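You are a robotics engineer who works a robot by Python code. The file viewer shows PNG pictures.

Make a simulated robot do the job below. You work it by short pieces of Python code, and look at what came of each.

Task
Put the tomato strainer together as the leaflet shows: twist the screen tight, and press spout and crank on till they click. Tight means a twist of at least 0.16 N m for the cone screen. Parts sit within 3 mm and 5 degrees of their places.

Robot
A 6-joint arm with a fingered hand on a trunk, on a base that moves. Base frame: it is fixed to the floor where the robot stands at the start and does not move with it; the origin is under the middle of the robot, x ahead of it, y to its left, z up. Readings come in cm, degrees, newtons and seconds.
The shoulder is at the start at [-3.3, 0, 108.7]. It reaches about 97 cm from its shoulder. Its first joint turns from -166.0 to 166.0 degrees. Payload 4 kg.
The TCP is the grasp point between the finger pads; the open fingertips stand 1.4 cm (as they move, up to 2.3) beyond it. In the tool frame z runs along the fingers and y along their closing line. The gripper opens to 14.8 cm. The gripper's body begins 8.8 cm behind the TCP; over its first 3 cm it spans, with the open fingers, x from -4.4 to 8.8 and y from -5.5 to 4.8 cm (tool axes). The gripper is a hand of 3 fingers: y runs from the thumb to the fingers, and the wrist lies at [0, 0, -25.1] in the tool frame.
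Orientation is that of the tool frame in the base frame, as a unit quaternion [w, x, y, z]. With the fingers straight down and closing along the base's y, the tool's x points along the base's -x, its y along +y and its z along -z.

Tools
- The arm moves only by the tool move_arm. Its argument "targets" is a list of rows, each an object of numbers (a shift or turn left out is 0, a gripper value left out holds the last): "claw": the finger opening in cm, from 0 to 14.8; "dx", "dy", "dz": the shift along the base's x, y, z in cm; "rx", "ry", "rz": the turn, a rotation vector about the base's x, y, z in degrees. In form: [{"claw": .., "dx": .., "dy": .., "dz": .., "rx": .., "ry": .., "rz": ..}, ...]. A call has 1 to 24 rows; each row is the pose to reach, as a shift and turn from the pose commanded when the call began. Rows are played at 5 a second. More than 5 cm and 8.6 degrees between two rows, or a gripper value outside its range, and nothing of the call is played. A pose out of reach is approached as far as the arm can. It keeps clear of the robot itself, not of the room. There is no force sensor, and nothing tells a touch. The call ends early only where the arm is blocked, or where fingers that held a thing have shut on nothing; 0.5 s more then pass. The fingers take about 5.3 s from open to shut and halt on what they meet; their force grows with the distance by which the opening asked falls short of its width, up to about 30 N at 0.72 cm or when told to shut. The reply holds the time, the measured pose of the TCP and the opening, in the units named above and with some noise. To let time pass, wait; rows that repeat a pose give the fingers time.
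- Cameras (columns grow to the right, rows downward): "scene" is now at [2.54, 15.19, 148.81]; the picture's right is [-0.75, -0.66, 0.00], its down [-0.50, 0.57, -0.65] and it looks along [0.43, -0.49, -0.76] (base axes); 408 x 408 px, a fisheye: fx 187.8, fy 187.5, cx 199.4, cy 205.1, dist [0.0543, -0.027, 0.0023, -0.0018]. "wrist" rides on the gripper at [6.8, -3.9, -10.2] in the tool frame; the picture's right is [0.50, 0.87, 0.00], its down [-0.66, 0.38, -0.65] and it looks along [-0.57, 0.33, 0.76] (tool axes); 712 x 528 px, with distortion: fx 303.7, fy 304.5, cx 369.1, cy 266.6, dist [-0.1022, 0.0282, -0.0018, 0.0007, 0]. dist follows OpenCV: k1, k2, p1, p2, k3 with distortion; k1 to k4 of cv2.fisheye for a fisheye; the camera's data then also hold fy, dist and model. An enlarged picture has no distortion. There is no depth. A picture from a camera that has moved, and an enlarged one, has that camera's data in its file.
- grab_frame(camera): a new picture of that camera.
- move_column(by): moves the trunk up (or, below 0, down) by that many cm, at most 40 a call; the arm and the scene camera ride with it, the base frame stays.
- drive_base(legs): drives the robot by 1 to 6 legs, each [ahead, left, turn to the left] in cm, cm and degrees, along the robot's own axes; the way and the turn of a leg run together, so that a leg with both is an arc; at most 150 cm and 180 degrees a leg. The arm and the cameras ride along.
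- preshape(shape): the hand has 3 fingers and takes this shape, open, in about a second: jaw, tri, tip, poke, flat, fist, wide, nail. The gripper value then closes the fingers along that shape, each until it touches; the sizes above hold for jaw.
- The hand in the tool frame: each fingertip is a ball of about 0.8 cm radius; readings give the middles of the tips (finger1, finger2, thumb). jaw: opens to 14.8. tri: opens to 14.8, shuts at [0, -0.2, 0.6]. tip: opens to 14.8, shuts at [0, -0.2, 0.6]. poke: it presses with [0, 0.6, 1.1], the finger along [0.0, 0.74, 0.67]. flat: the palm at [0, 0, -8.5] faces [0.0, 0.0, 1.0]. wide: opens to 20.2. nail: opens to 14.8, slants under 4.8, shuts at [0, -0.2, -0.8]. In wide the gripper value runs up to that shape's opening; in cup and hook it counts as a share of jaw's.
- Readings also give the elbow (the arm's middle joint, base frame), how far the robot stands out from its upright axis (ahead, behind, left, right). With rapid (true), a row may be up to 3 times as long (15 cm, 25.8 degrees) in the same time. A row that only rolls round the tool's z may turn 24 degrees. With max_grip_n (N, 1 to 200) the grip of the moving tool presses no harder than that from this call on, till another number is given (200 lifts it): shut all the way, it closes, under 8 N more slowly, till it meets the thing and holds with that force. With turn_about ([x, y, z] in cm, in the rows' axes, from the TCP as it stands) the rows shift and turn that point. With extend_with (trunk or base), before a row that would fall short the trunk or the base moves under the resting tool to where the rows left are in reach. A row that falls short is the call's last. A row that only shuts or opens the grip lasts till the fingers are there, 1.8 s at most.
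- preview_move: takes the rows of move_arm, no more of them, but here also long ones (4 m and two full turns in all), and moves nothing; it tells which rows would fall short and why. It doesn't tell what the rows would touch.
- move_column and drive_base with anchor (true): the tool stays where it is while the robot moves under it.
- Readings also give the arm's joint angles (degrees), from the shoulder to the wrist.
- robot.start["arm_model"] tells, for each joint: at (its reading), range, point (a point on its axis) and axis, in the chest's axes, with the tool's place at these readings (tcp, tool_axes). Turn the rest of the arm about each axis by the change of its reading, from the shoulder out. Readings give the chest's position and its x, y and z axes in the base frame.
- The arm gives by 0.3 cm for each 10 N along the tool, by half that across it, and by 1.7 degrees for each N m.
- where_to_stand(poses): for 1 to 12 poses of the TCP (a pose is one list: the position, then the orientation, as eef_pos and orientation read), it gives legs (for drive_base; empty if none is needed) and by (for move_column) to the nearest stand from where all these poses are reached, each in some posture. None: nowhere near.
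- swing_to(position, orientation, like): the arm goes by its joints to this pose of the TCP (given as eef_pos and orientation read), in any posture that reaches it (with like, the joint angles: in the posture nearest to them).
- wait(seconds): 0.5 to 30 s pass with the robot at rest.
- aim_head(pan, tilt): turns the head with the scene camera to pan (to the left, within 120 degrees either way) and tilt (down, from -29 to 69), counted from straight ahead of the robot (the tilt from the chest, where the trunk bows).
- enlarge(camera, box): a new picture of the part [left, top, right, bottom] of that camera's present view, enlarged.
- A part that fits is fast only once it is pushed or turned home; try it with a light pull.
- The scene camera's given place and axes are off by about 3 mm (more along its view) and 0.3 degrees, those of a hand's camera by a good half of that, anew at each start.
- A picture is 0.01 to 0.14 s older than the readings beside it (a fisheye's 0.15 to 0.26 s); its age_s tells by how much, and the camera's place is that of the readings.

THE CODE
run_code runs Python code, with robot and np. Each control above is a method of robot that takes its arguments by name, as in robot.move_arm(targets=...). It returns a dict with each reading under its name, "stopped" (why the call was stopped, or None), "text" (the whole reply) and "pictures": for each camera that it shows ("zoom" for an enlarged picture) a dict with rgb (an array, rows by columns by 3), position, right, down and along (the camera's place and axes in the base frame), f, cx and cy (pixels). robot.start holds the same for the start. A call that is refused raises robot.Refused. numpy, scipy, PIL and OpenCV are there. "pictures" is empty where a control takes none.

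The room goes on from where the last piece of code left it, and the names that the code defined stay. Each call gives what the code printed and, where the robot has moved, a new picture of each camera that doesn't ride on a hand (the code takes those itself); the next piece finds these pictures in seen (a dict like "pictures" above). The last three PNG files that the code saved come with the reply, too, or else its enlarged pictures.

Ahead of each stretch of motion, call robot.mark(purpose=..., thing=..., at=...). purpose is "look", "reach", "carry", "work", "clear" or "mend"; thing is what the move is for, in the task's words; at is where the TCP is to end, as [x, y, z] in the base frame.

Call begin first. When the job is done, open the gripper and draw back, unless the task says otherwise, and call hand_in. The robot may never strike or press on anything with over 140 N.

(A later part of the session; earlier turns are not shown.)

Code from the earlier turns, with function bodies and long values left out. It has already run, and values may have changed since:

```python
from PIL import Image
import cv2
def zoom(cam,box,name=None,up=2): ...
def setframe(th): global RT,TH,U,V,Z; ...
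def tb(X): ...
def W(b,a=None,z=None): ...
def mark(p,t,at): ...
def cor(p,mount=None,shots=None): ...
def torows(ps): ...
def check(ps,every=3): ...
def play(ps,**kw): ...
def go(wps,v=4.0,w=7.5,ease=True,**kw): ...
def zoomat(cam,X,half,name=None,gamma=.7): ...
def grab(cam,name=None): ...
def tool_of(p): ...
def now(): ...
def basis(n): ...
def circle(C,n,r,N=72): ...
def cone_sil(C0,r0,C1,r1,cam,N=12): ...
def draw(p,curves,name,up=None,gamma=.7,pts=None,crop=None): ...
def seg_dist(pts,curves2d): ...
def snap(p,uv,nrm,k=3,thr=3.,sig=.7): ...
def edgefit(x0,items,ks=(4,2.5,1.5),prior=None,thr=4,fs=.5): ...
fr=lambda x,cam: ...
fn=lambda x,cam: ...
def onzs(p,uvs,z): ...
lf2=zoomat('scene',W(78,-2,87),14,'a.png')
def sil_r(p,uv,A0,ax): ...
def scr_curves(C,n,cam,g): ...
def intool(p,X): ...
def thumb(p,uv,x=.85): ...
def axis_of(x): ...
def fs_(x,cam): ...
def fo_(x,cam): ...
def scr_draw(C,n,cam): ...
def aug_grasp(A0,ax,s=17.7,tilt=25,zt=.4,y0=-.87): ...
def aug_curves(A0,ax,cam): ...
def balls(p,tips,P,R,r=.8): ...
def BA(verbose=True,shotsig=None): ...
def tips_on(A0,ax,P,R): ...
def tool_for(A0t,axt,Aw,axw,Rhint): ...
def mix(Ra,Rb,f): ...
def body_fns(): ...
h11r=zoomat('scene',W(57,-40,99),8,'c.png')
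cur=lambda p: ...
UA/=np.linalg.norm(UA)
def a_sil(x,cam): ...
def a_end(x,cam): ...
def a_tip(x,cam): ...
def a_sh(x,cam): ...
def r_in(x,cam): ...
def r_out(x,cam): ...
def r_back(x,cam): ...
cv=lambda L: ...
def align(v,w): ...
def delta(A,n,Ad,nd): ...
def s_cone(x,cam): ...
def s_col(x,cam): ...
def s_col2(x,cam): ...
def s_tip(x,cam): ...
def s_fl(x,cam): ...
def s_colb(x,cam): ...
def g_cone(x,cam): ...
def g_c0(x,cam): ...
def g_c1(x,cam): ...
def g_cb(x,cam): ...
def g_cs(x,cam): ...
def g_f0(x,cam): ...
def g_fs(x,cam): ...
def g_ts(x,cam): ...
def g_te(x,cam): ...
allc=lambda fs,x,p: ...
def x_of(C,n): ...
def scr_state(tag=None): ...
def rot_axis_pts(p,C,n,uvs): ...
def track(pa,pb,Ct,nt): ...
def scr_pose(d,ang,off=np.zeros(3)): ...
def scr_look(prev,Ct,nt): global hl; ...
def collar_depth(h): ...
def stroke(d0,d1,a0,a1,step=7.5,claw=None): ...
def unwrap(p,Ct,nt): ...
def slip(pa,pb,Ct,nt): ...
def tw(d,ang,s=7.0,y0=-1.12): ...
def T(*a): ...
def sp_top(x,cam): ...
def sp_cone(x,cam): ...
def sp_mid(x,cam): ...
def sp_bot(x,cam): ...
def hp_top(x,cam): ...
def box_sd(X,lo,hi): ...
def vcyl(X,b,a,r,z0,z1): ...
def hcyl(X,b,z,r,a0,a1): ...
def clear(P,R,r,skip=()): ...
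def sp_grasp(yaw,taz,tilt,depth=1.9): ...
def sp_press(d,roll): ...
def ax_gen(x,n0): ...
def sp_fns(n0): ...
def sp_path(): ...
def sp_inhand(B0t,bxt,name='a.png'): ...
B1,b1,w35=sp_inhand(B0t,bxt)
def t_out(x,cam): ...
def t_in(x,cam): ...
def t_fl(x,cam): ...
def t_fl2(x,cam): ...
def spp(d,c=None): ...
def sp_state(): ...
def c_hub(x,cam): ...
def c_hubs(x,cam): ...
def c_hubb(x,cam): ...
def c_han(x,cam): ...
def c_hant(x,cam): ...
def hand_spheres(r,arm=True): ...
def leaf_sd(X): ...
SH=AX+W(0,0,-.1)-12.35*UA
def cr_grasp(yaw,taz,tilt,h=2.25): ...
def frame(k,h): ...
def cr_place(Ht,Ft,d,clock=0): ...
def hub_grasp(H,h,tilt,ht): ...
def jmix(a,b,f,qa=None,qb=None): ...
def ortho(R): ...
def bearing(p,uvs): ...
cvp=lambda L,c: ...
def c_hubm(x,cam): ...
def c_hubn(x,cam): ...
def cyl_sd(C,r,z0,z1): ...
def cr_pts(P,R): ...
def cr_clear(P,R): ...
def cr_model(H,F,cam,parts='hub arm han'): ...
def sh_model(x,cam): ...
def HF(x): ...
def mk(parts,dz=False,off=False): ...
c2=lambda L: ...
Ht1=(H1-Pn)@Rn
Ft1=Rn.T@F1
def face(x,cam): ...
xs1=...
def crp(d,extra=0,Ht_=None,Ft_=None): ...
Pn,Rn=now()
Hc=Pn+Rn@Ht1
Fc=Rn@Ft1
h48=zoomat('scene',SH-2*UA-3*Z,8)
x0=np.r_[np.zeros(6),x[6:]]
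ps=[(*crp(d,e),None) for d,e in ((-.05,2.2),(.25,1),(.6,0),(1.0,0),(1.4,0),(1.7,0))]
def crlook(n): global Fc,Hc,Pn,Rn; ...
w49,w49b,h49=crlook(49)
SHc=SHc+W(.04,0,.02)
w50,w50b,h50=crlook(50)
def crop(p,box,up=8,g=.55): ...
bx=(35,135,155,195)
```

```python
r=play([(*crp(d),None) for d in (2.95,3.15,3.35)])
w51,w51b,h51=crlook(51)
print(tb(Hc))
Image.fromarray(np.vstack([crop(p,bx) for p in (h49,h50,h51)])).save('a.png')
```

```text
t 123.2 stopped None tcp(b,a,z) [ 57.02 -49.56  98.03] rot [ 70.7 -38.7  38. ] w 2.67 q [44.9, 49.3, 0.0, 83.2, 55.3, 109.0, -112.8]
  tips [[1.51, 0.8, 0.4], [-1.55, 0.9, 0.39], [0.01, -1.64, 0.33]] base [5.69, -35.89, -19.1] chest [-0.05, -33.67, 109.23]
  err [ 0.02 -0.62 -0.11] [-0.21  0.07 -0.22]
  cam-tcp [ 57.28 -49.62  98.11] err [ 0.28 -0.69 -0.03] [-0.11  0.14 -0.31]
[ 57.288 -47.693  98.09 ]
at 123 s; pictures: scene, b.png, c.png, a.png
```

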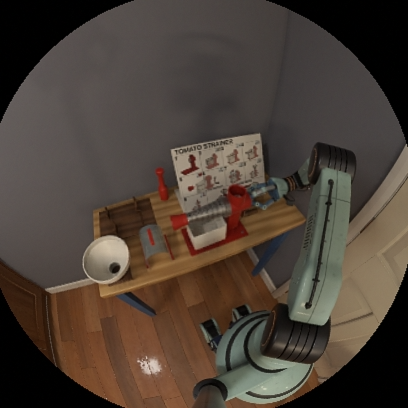

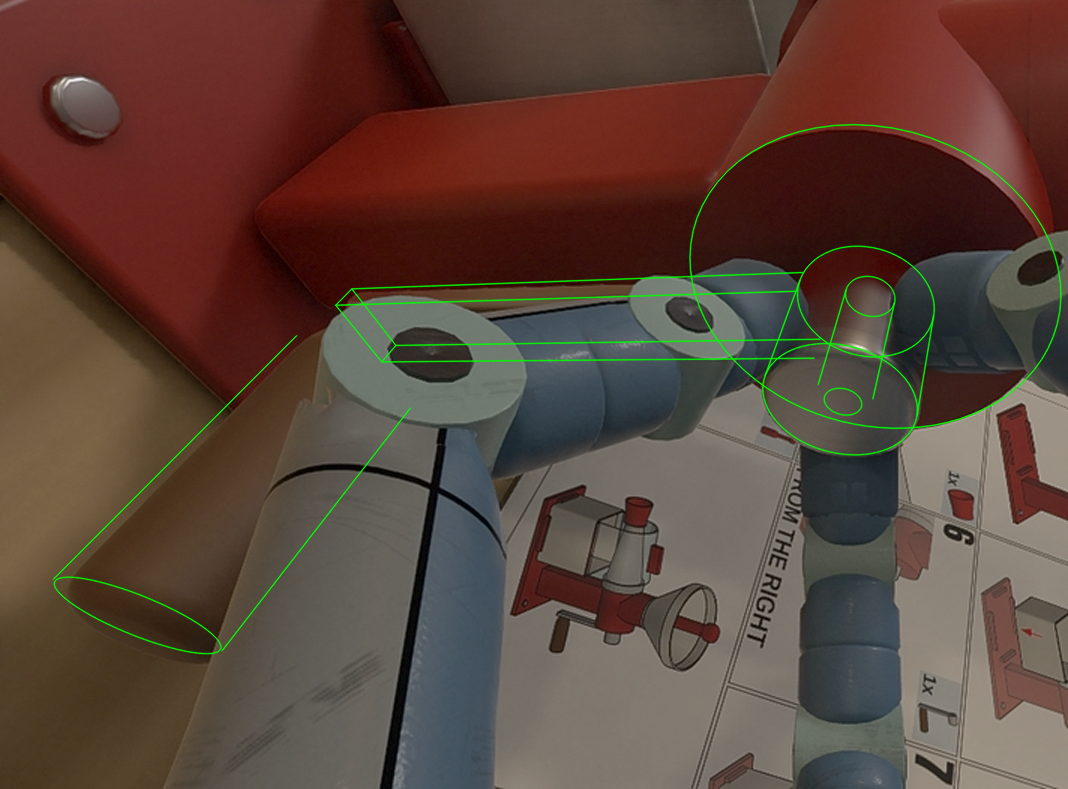

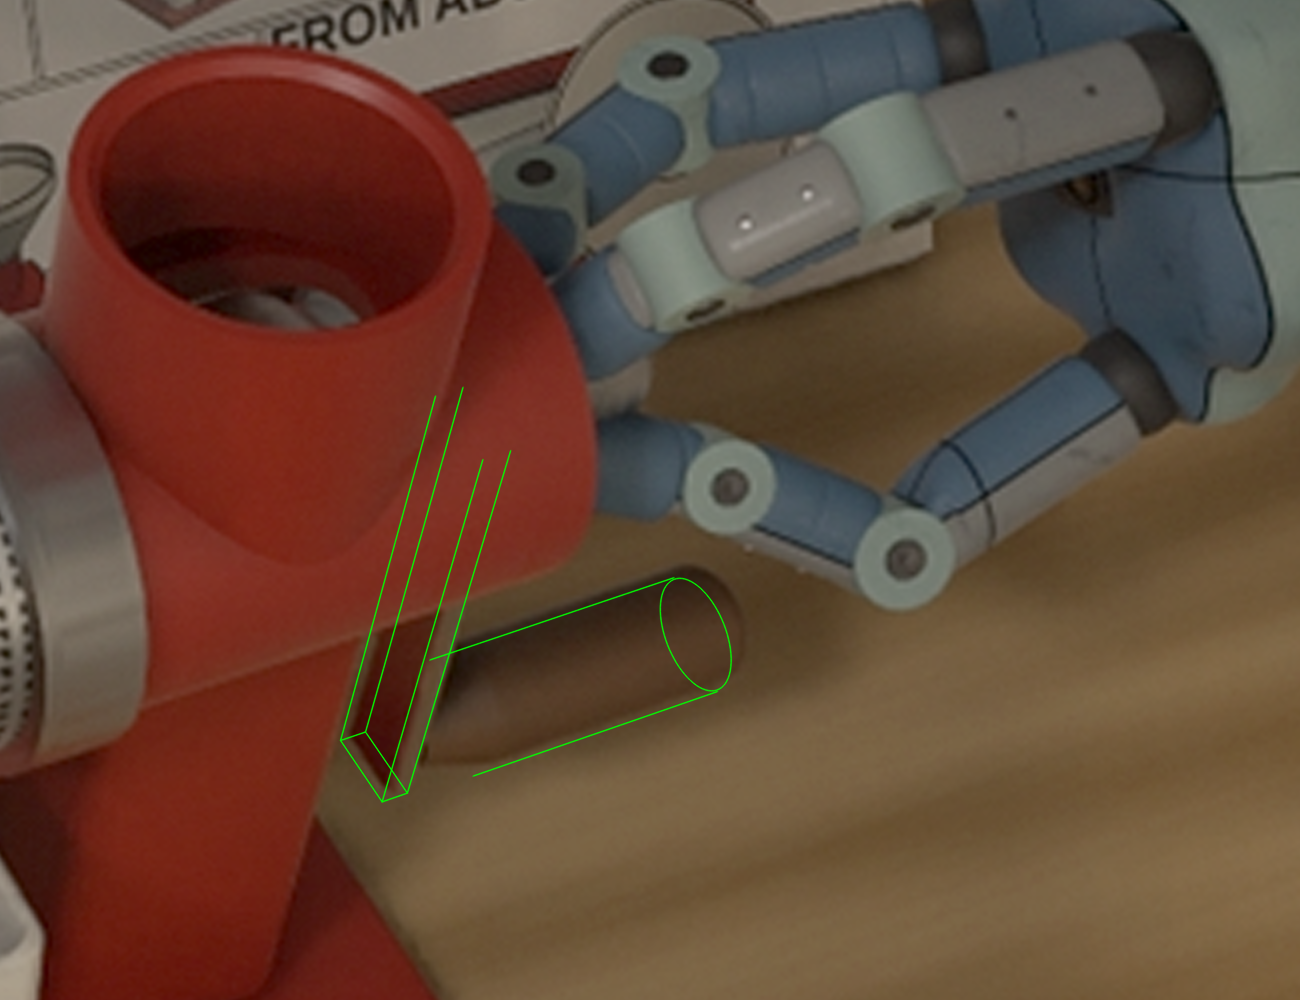

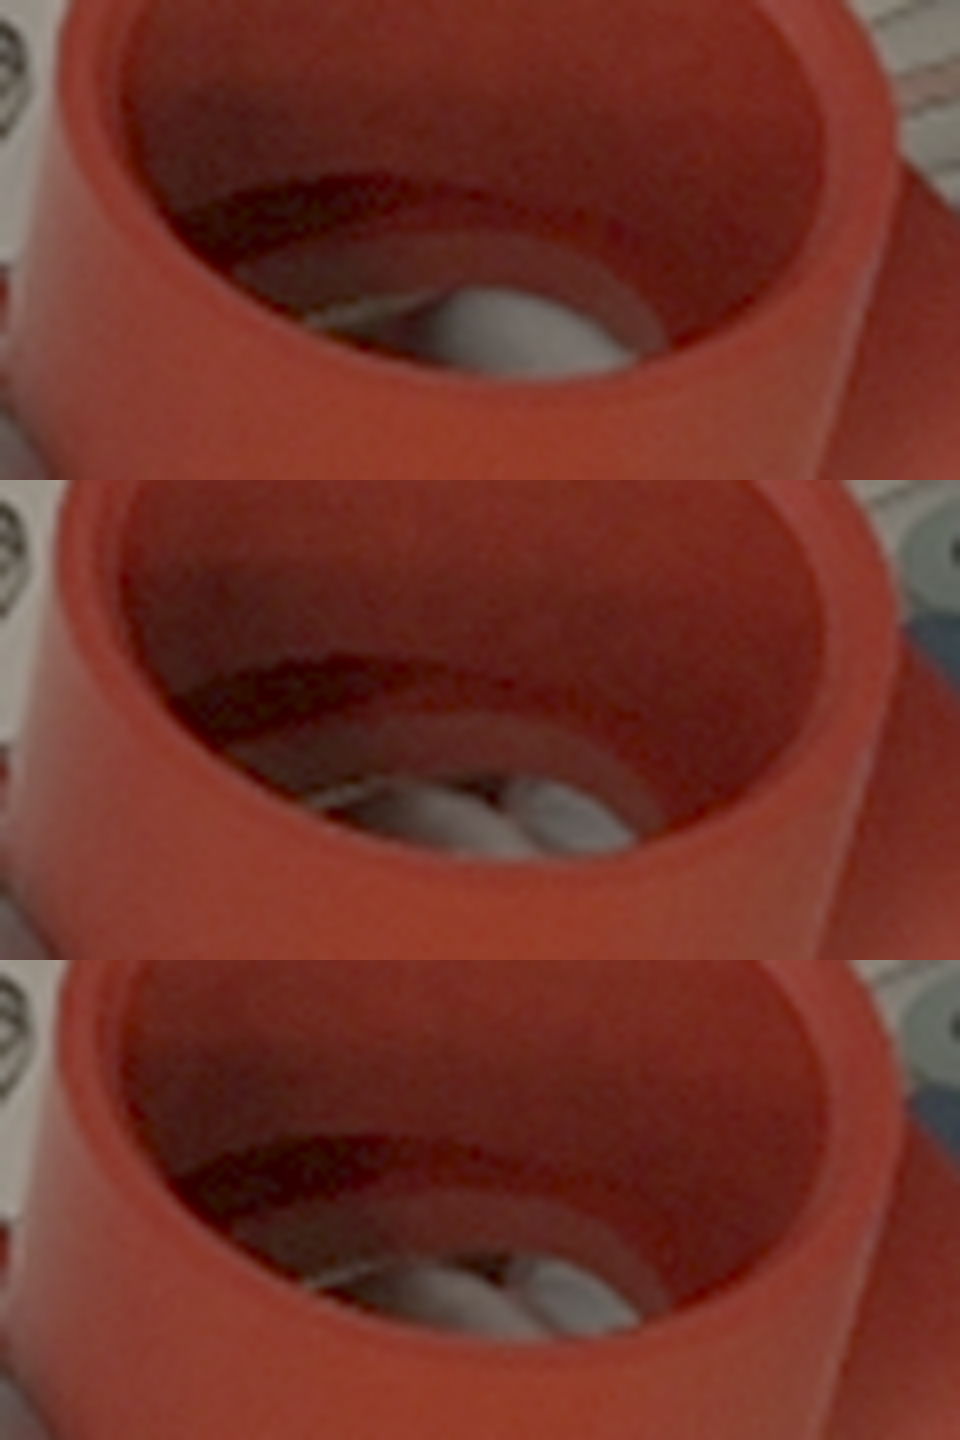

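```python
mark('work','crank',crp(1.9)[0])
r=play([(*crp(d),None) for d in (2.9,2.5,2.2,1.95)])
w52,w52b,h52=crlook(52)
print(tb(Hc))
Image.fromarray(np.vstack([crop(p,bx) for p in (h49,h51,h52)])).save('a.png')
```

```text
t 124.5 stopped None tcp(b,a,z) [ 57.09 -50.34  98.15] rot [ 70.8 -38.6  38. ] w 2.66 q [45.6, 50.2, 0.0, 81.3, 55.0, 110.1, -112.2]
  tips [[1.51, 0.8, 0.4], [-1.55, 0.9, 0.39], [0.01, -1.64, 0.33]] base [5.7, -35.88, -19.0] chest [-0.08, -33.49, 109.16]
  err [ 0.1  -0.    0.01] [-0.19  0.15 -0.15]
  cam-tcp [ 56.99 -50.38  98.27] err [-0.01 -0.05  0.13] [-0.1   0.08 -0.24]
[ 56.988 -48.453  98.253]
at 124 s; pictures: scene, b.png, c.png, a.png
```

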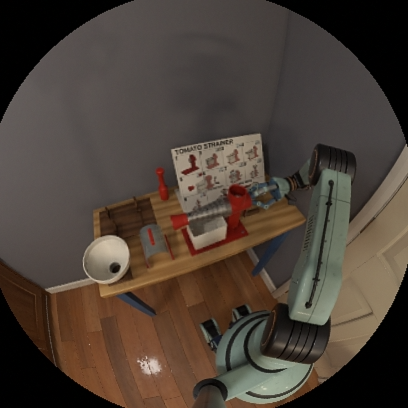

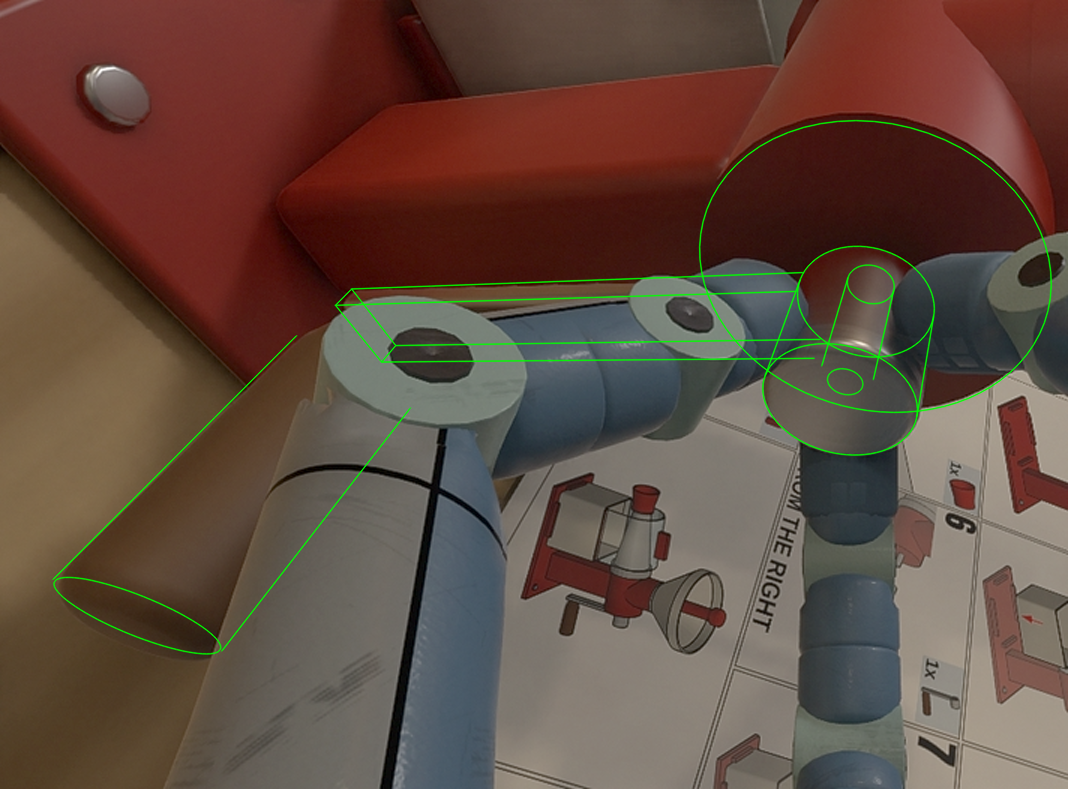

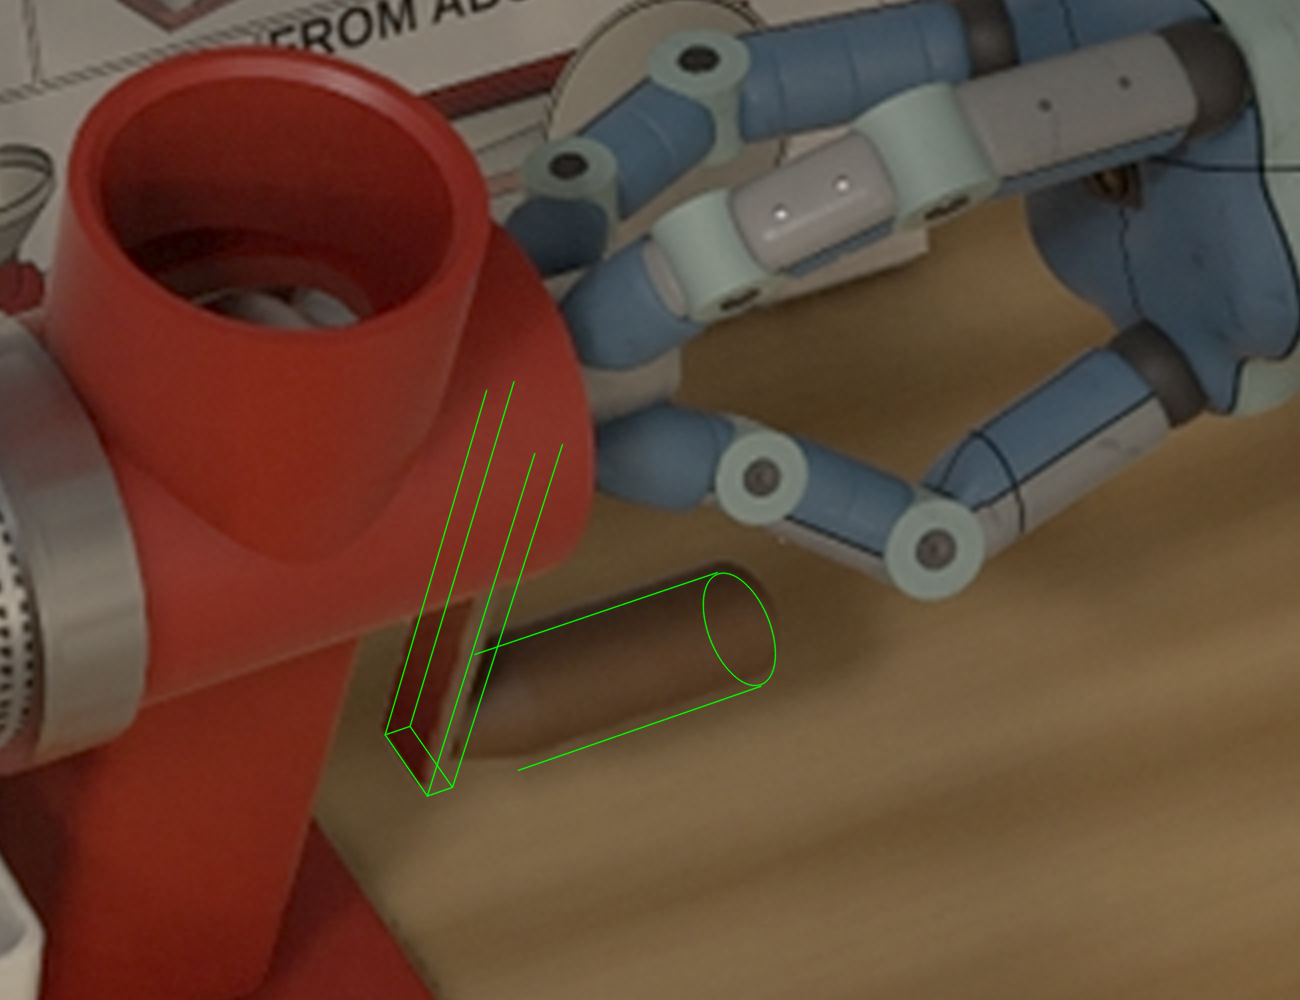

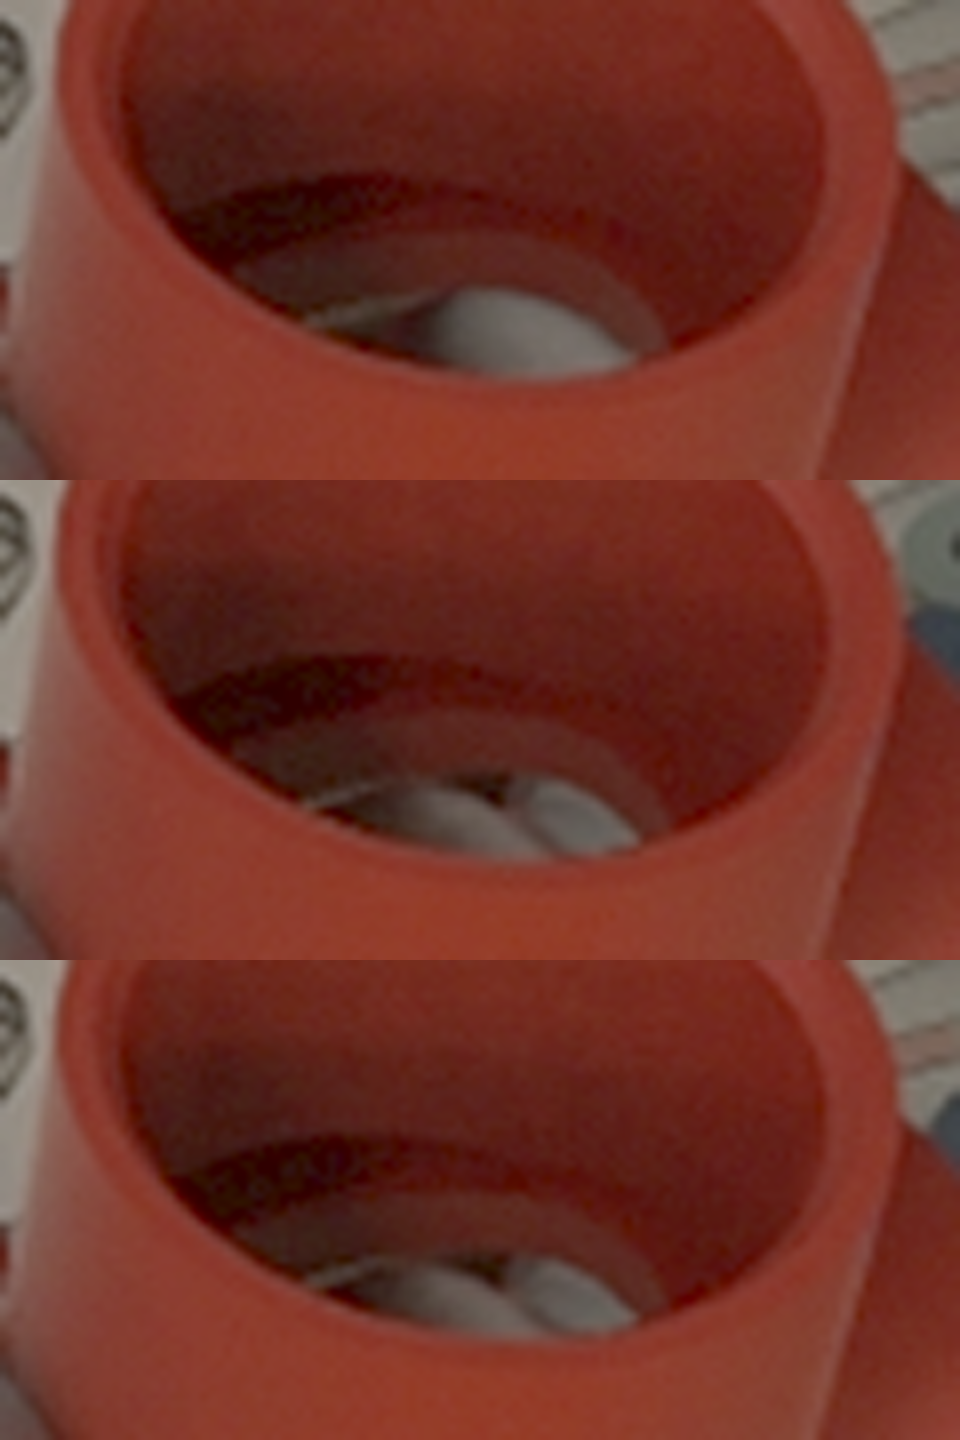

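```python
wf=grab('wrist','wf.png')
def rot_save(p,name,k=1,up=1.5,g=.6):
    im=(255*(p['rgb']/255.)**g).astype(np.uint8);im=cv2.resize(im,None,fx=up,fy=up,interpolation=cv2.INTER_CUBIC);Image.fromarray(np.rot90(im,k)).save(name)
L1=zoom('wrist',[215,275,335,364]);rot_save(L1,'a.png')
L2=zoom('wrist',[320,250,440,339]);rot_save(L2,'b.png')
```

```text
at 124 s; pictures: wf.png, a.png, b.png
```

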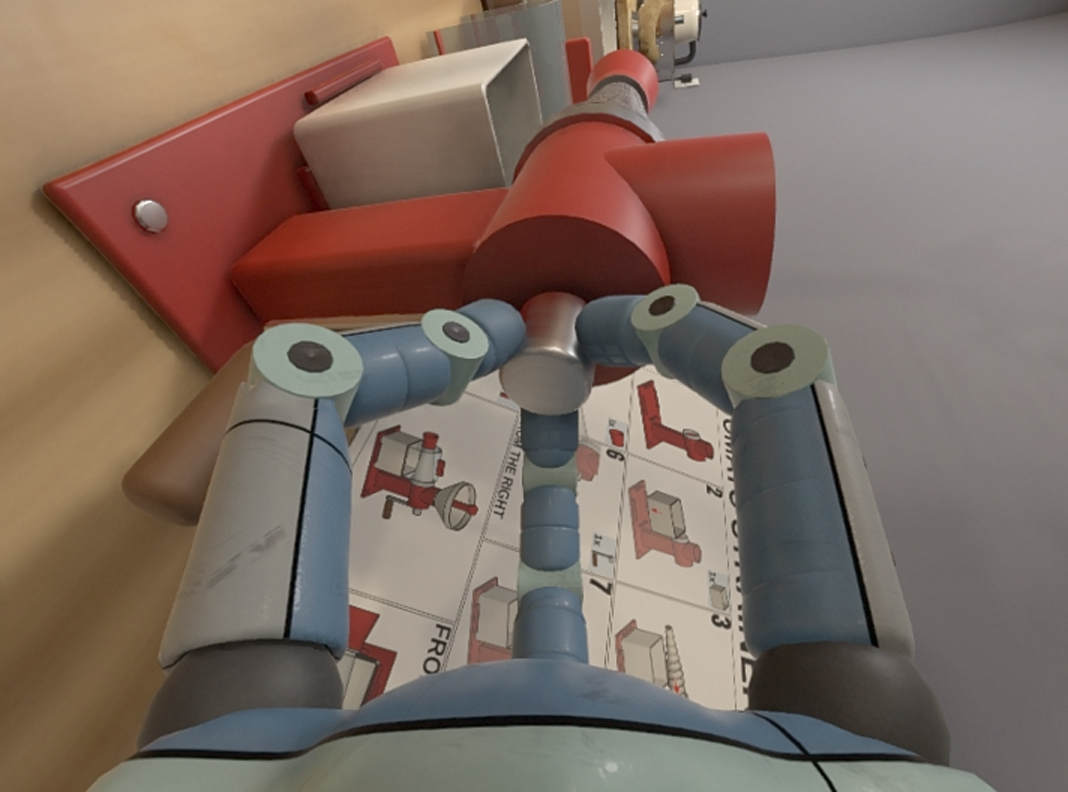

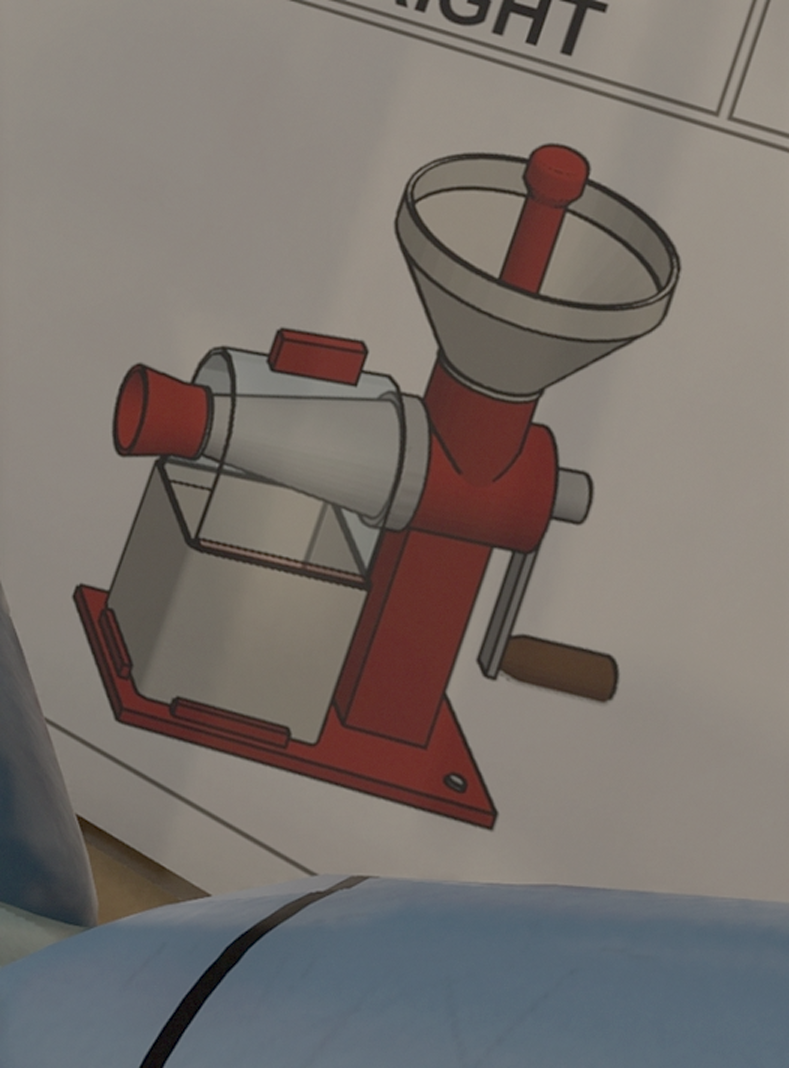

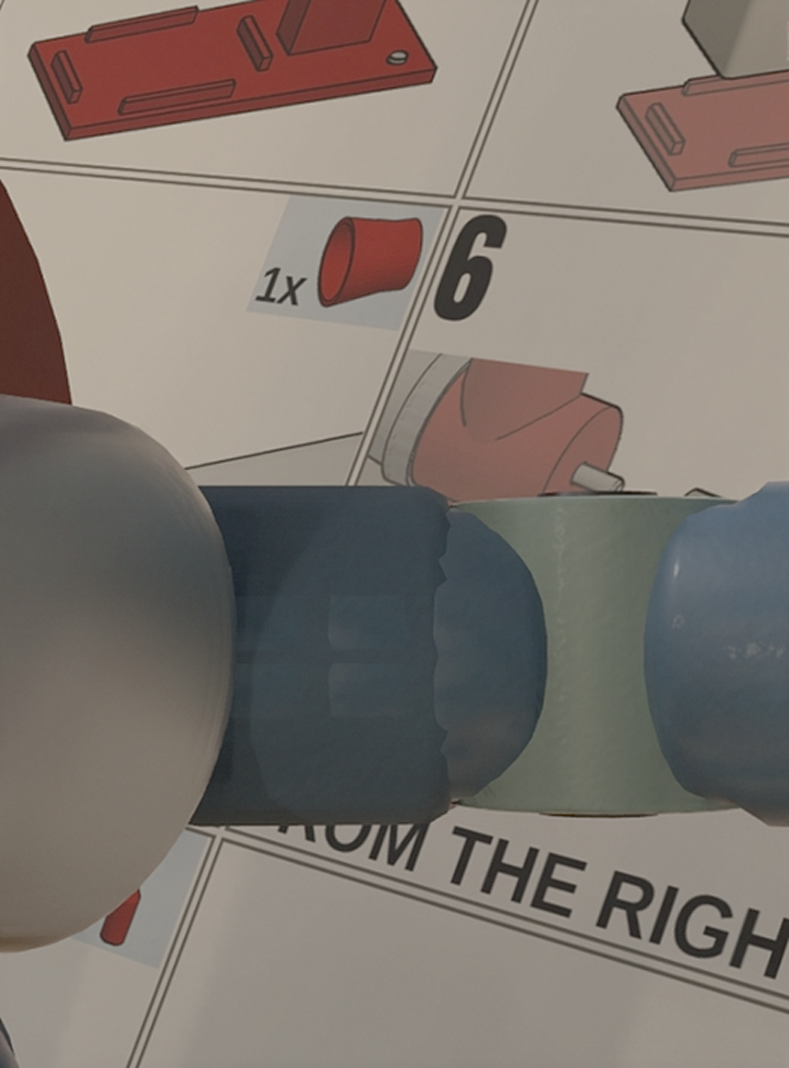

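```python
pics={k:v for k,v in globals().items() if isinstance(v,dict) and 'rgb' in v}
print(list(pics))
th=[]
for k,v in pics.items():
    im=(255*(v['rgb']/255.)**.7).astype(np.uint8);im=cv2.resize(im,(200,150),interpolation=cv2.INTER_AREA);cv2.putText(im,k,(3,14),0,.5,(0,255,0),1);th.append(im)
n=8
while len(th)%n: th.append(np.zeros_like(th[0]))
rows=[np.hstack(th[i:i+n]) for i in range(0,len(th),n)]
Image.fromarray(np.vstack(rows[:8])).save('a.png');Image.fromarray(np.vstack(rows[8:])).save('b.png')
```

```text
['z0', 'w0', 'za', 'zb', 'zc', 's0', 'sa', 'sb', 'sc', 'wa', 'wb', 'zz', 's1', 'L1', 'tub1', 'pl1', 'w1', 'lf1', 'md1', 'wt1', 'wp1', 'wl1', 'w2', 'wt2', 'w3', 'h3', 'wt3', 'ws3', 'w4', 'h4', 'w5', 'h5', 'wz5', 'wz5b', 'cr5', 'w6', 'h6', 'lf2', 'w7', 'wz7', 'h7', 'wz7b', 'wz7c', 'wz7d', 'ft1', 'ft2', 'h7b', 'w8', 'h8', 'w9', 'w10', 'w11', 'h11', 'h11r', 'h11a', 'w11a', 'w11b', 'h12', 'w12', 'w12b', 'h13', 'w13', 'w14', 'h15', 'w15', 'w15a', 'w16', 'wz16', 'sp16', 'w17', 'w18', 'h18', 'h18a', 'w18a', 'h19', 'w19', 'h20', 'w20', 'hl', 'w21', 'w22', 'h22', 'w23', 'h23', 'w24', 'h24', 'w25', 'h25', 'w26', 'h26', 'w27', 'h27', 'w28', 'h28', 'w29', 'w30', 'h30', 'w31', 'h31', 'hp1', 'h32', 'w32', 'w33', 'w33z', 'w34', 'h34', 'w35', 'w35f', 'w36', 'w36f', 'w37', 'g0', 'w38', 'g1', 'w39', 'g2', 'hw', 'w40', 'h40', 'h40b', 'w40z', 'df', 'w41', 'w42', 'w43', 'h43', 'w44', 'h44', 's44', 'w45', 'h45', 'w45f', 'w46', 'h46', 'w47', 'h47', 'w47f', 'w47b', 'h47b', 'h47c', 'w48', 'w48b', 'h48', 'w49', 'w49b', 'h49', 'w50', 'w50b', 'h50', 'h50s', 'w50f', 'w51', 'w51b', 'h51', 'w52', 'w52b', 'h52', 'wf', 'L2']
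at 124 s; pictures: a.png, b.png
```

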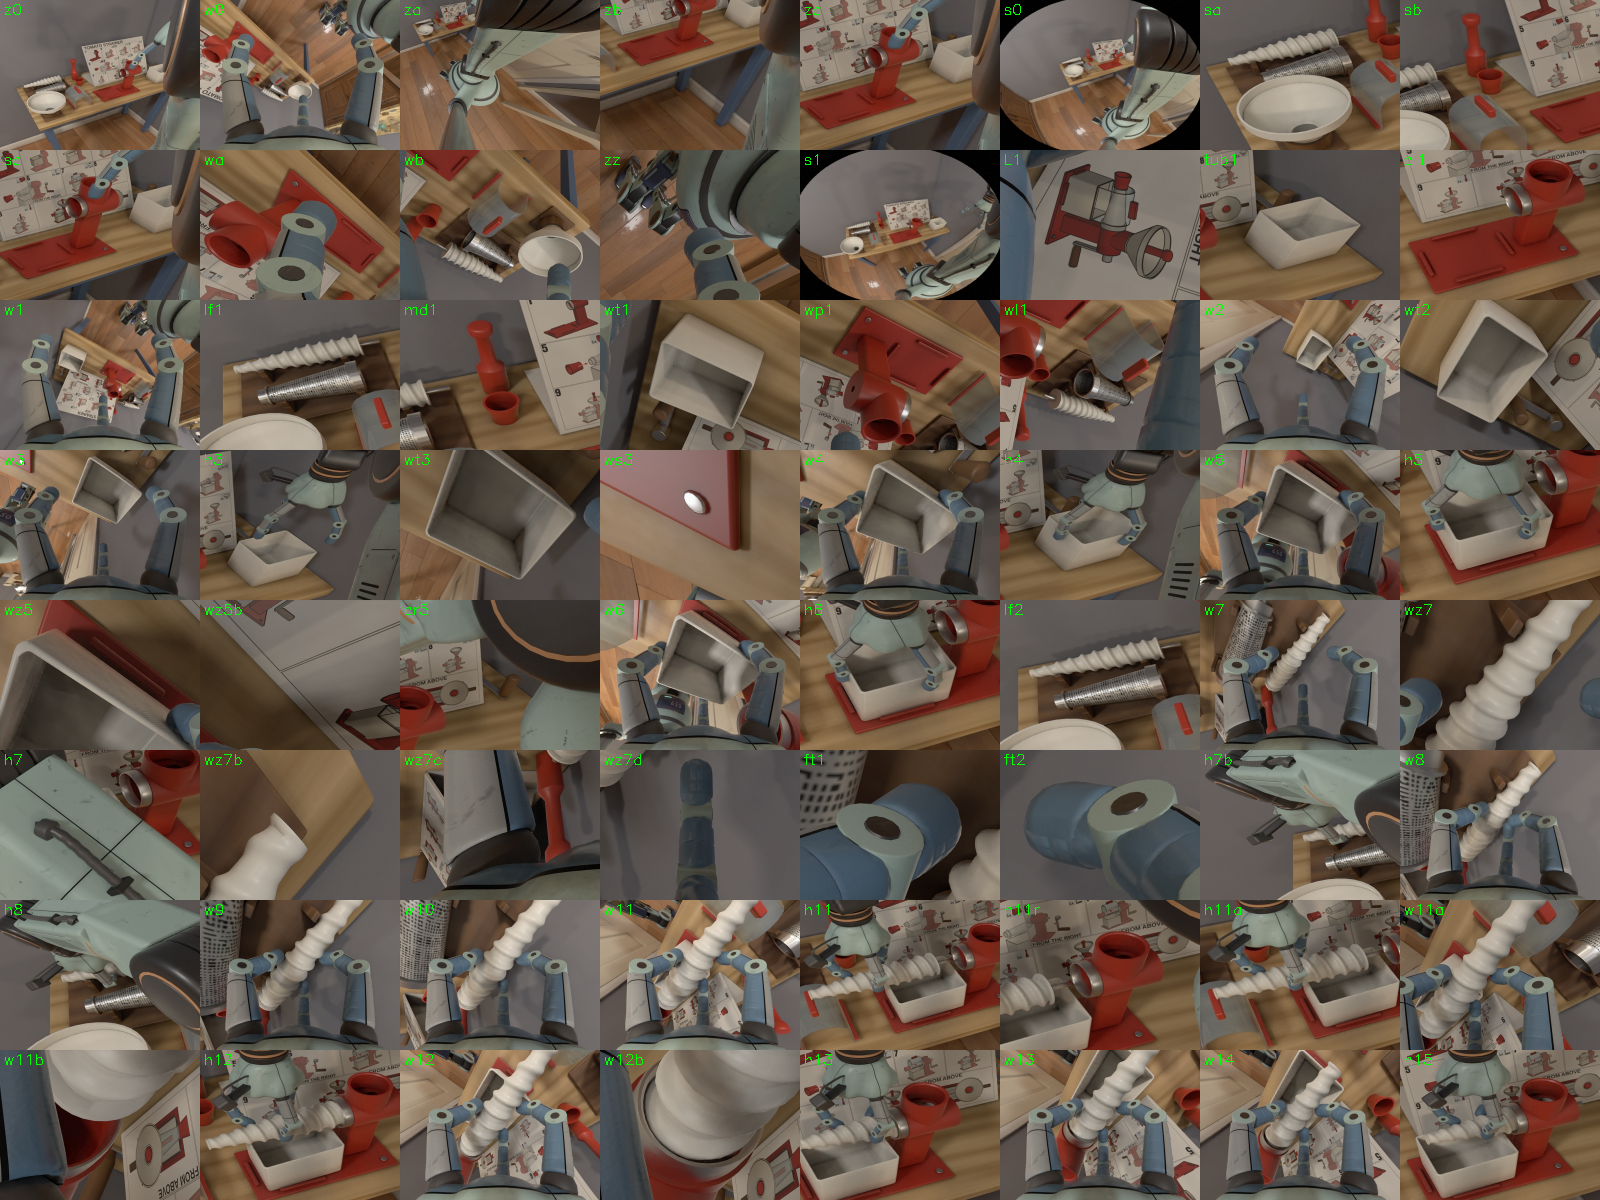

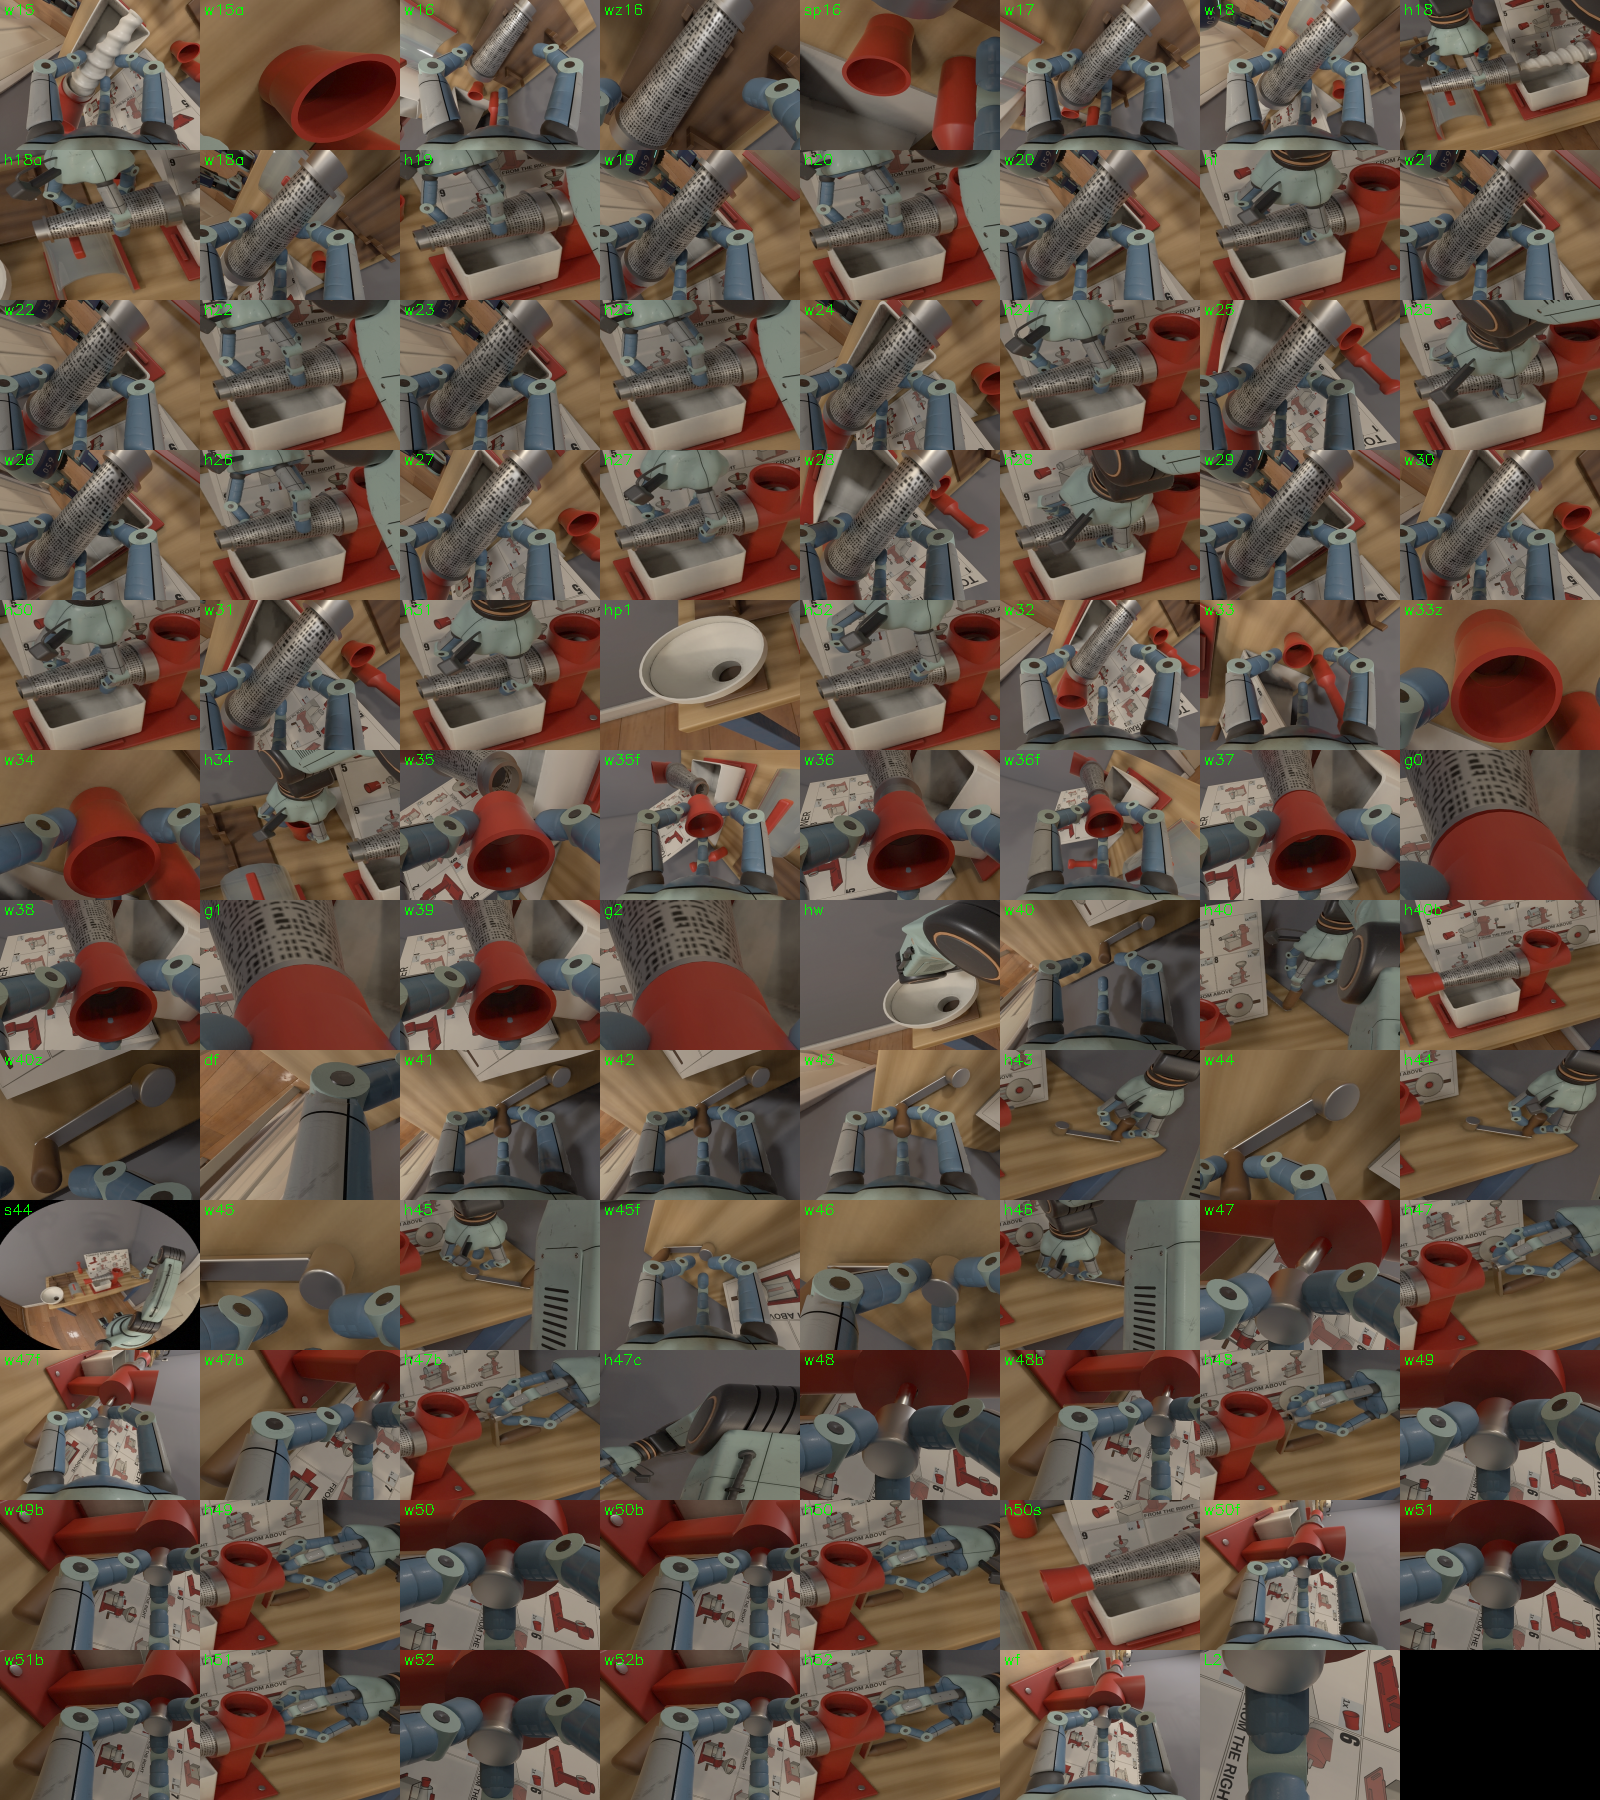

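```python
draw(lf2,[],'a.png',up=3);draw(w35,[],'b.png',gamma=.5);draw(h11r,[],'c.png',up=3);
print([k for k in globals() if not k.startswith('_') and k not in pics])
```

```text
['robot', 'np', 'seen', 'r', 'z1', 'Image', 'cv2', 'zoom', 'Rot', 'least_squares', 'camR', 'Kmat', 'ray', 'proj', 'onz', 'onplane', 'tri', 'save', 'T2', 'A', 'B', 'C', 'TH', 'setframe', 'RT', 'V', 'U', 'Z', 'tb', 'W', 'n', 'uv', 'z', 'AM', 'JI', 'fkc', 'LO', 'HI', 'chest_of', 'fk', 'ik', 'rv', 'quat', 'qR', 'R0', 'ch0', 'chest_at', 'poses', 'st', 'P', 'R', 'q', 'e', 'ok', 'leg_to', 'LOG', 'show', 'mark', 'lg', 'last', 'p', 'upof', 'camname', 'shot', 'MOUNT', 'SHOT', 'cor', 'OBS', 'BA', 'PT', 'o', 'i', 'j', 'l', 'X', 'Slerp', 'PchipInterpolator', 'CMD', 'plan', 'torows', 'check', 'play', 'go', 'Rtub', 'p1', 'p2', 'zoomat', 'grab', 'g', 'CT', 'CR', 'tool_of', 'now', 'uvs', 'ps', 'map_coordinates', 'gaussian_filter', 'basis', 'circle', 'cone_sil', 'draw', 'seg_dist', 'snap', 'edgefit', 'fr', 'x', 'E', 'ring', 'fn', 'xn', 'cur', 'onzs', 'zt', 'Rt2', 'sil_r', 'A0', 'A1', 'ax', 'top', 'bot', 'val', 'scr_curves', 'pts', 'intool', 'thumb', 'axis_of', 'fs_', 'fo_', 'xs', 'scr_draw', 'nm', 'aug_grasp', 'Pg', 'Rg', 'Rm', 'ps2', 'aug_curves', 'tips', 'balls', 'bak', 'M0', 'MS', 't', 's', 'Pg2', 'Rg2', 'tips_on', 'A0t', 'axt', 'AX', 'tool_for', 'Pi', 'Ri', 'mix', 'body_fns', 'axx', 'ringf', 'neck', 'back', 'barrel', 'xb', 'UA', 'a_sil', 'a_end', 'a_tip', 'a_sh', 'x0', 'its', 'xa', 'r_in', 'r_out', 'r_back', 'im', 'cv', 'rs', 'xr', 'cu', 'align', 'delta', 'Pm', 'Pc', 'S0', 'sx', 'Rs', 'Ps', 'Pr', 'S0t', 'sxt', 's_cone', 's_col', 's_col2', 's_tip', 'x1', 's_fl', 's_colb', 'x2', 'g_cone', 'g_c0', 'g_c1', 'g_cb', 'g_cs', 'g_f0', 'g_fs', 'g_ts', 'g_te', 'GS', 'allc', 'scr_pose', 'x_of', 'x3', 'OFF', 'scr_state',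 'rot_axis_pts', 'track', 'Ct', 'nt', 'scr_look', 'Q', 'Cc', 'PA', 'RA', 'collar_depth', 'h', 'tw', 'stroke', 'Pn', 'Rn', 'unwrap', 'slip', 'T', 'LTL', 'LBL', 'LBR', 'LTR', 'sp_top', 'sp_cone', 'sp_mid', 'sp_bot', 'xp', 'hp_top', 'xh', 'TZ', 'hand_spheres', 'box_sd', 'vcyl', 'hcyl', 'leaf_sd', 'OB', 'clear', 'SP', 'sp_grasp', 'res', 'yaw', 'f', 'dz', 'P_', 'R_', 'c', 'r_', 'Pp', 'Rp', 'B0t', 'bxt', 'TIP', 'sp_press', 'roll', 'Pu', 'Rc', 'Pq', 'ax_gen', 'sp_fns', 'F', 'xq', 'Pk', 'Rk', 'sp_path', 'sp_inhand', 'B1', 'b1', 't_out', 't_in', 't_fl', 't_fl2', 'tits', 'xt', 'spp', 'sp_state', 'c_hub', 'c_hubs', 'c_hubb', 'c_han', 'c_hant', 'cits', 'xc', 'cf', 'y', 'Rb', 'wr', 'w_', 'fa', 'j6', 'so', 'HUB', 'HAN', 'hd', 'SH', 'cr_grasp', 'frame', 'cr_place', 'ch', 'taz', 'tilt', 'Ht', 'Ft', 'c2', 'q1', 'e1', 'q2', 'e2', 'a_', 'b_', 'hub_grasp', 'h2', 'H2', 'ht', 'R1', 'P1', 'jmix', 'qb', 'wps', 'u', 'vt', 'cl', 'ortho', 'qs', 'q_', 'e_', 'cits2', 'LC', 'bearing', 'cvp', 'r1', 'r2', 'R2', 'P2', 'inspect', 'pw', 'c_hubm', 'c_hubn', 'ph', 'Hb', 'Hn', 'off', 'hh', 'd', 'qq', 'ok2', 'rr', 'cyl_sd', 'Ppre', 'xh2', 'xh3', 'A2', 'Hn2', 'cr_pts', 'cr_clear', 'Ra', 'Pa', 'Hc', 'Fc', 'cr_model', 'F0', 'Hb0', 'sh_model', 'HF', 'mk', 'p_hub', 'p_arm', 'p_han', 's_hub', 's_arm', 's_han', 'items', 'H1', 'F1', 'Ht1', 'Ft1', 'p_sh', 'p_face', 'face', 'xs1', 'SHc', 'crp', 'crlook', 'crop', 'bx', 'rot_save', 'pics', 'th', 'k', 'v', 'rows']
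at 124 s; pictures: a.png, b.png, c.png
```

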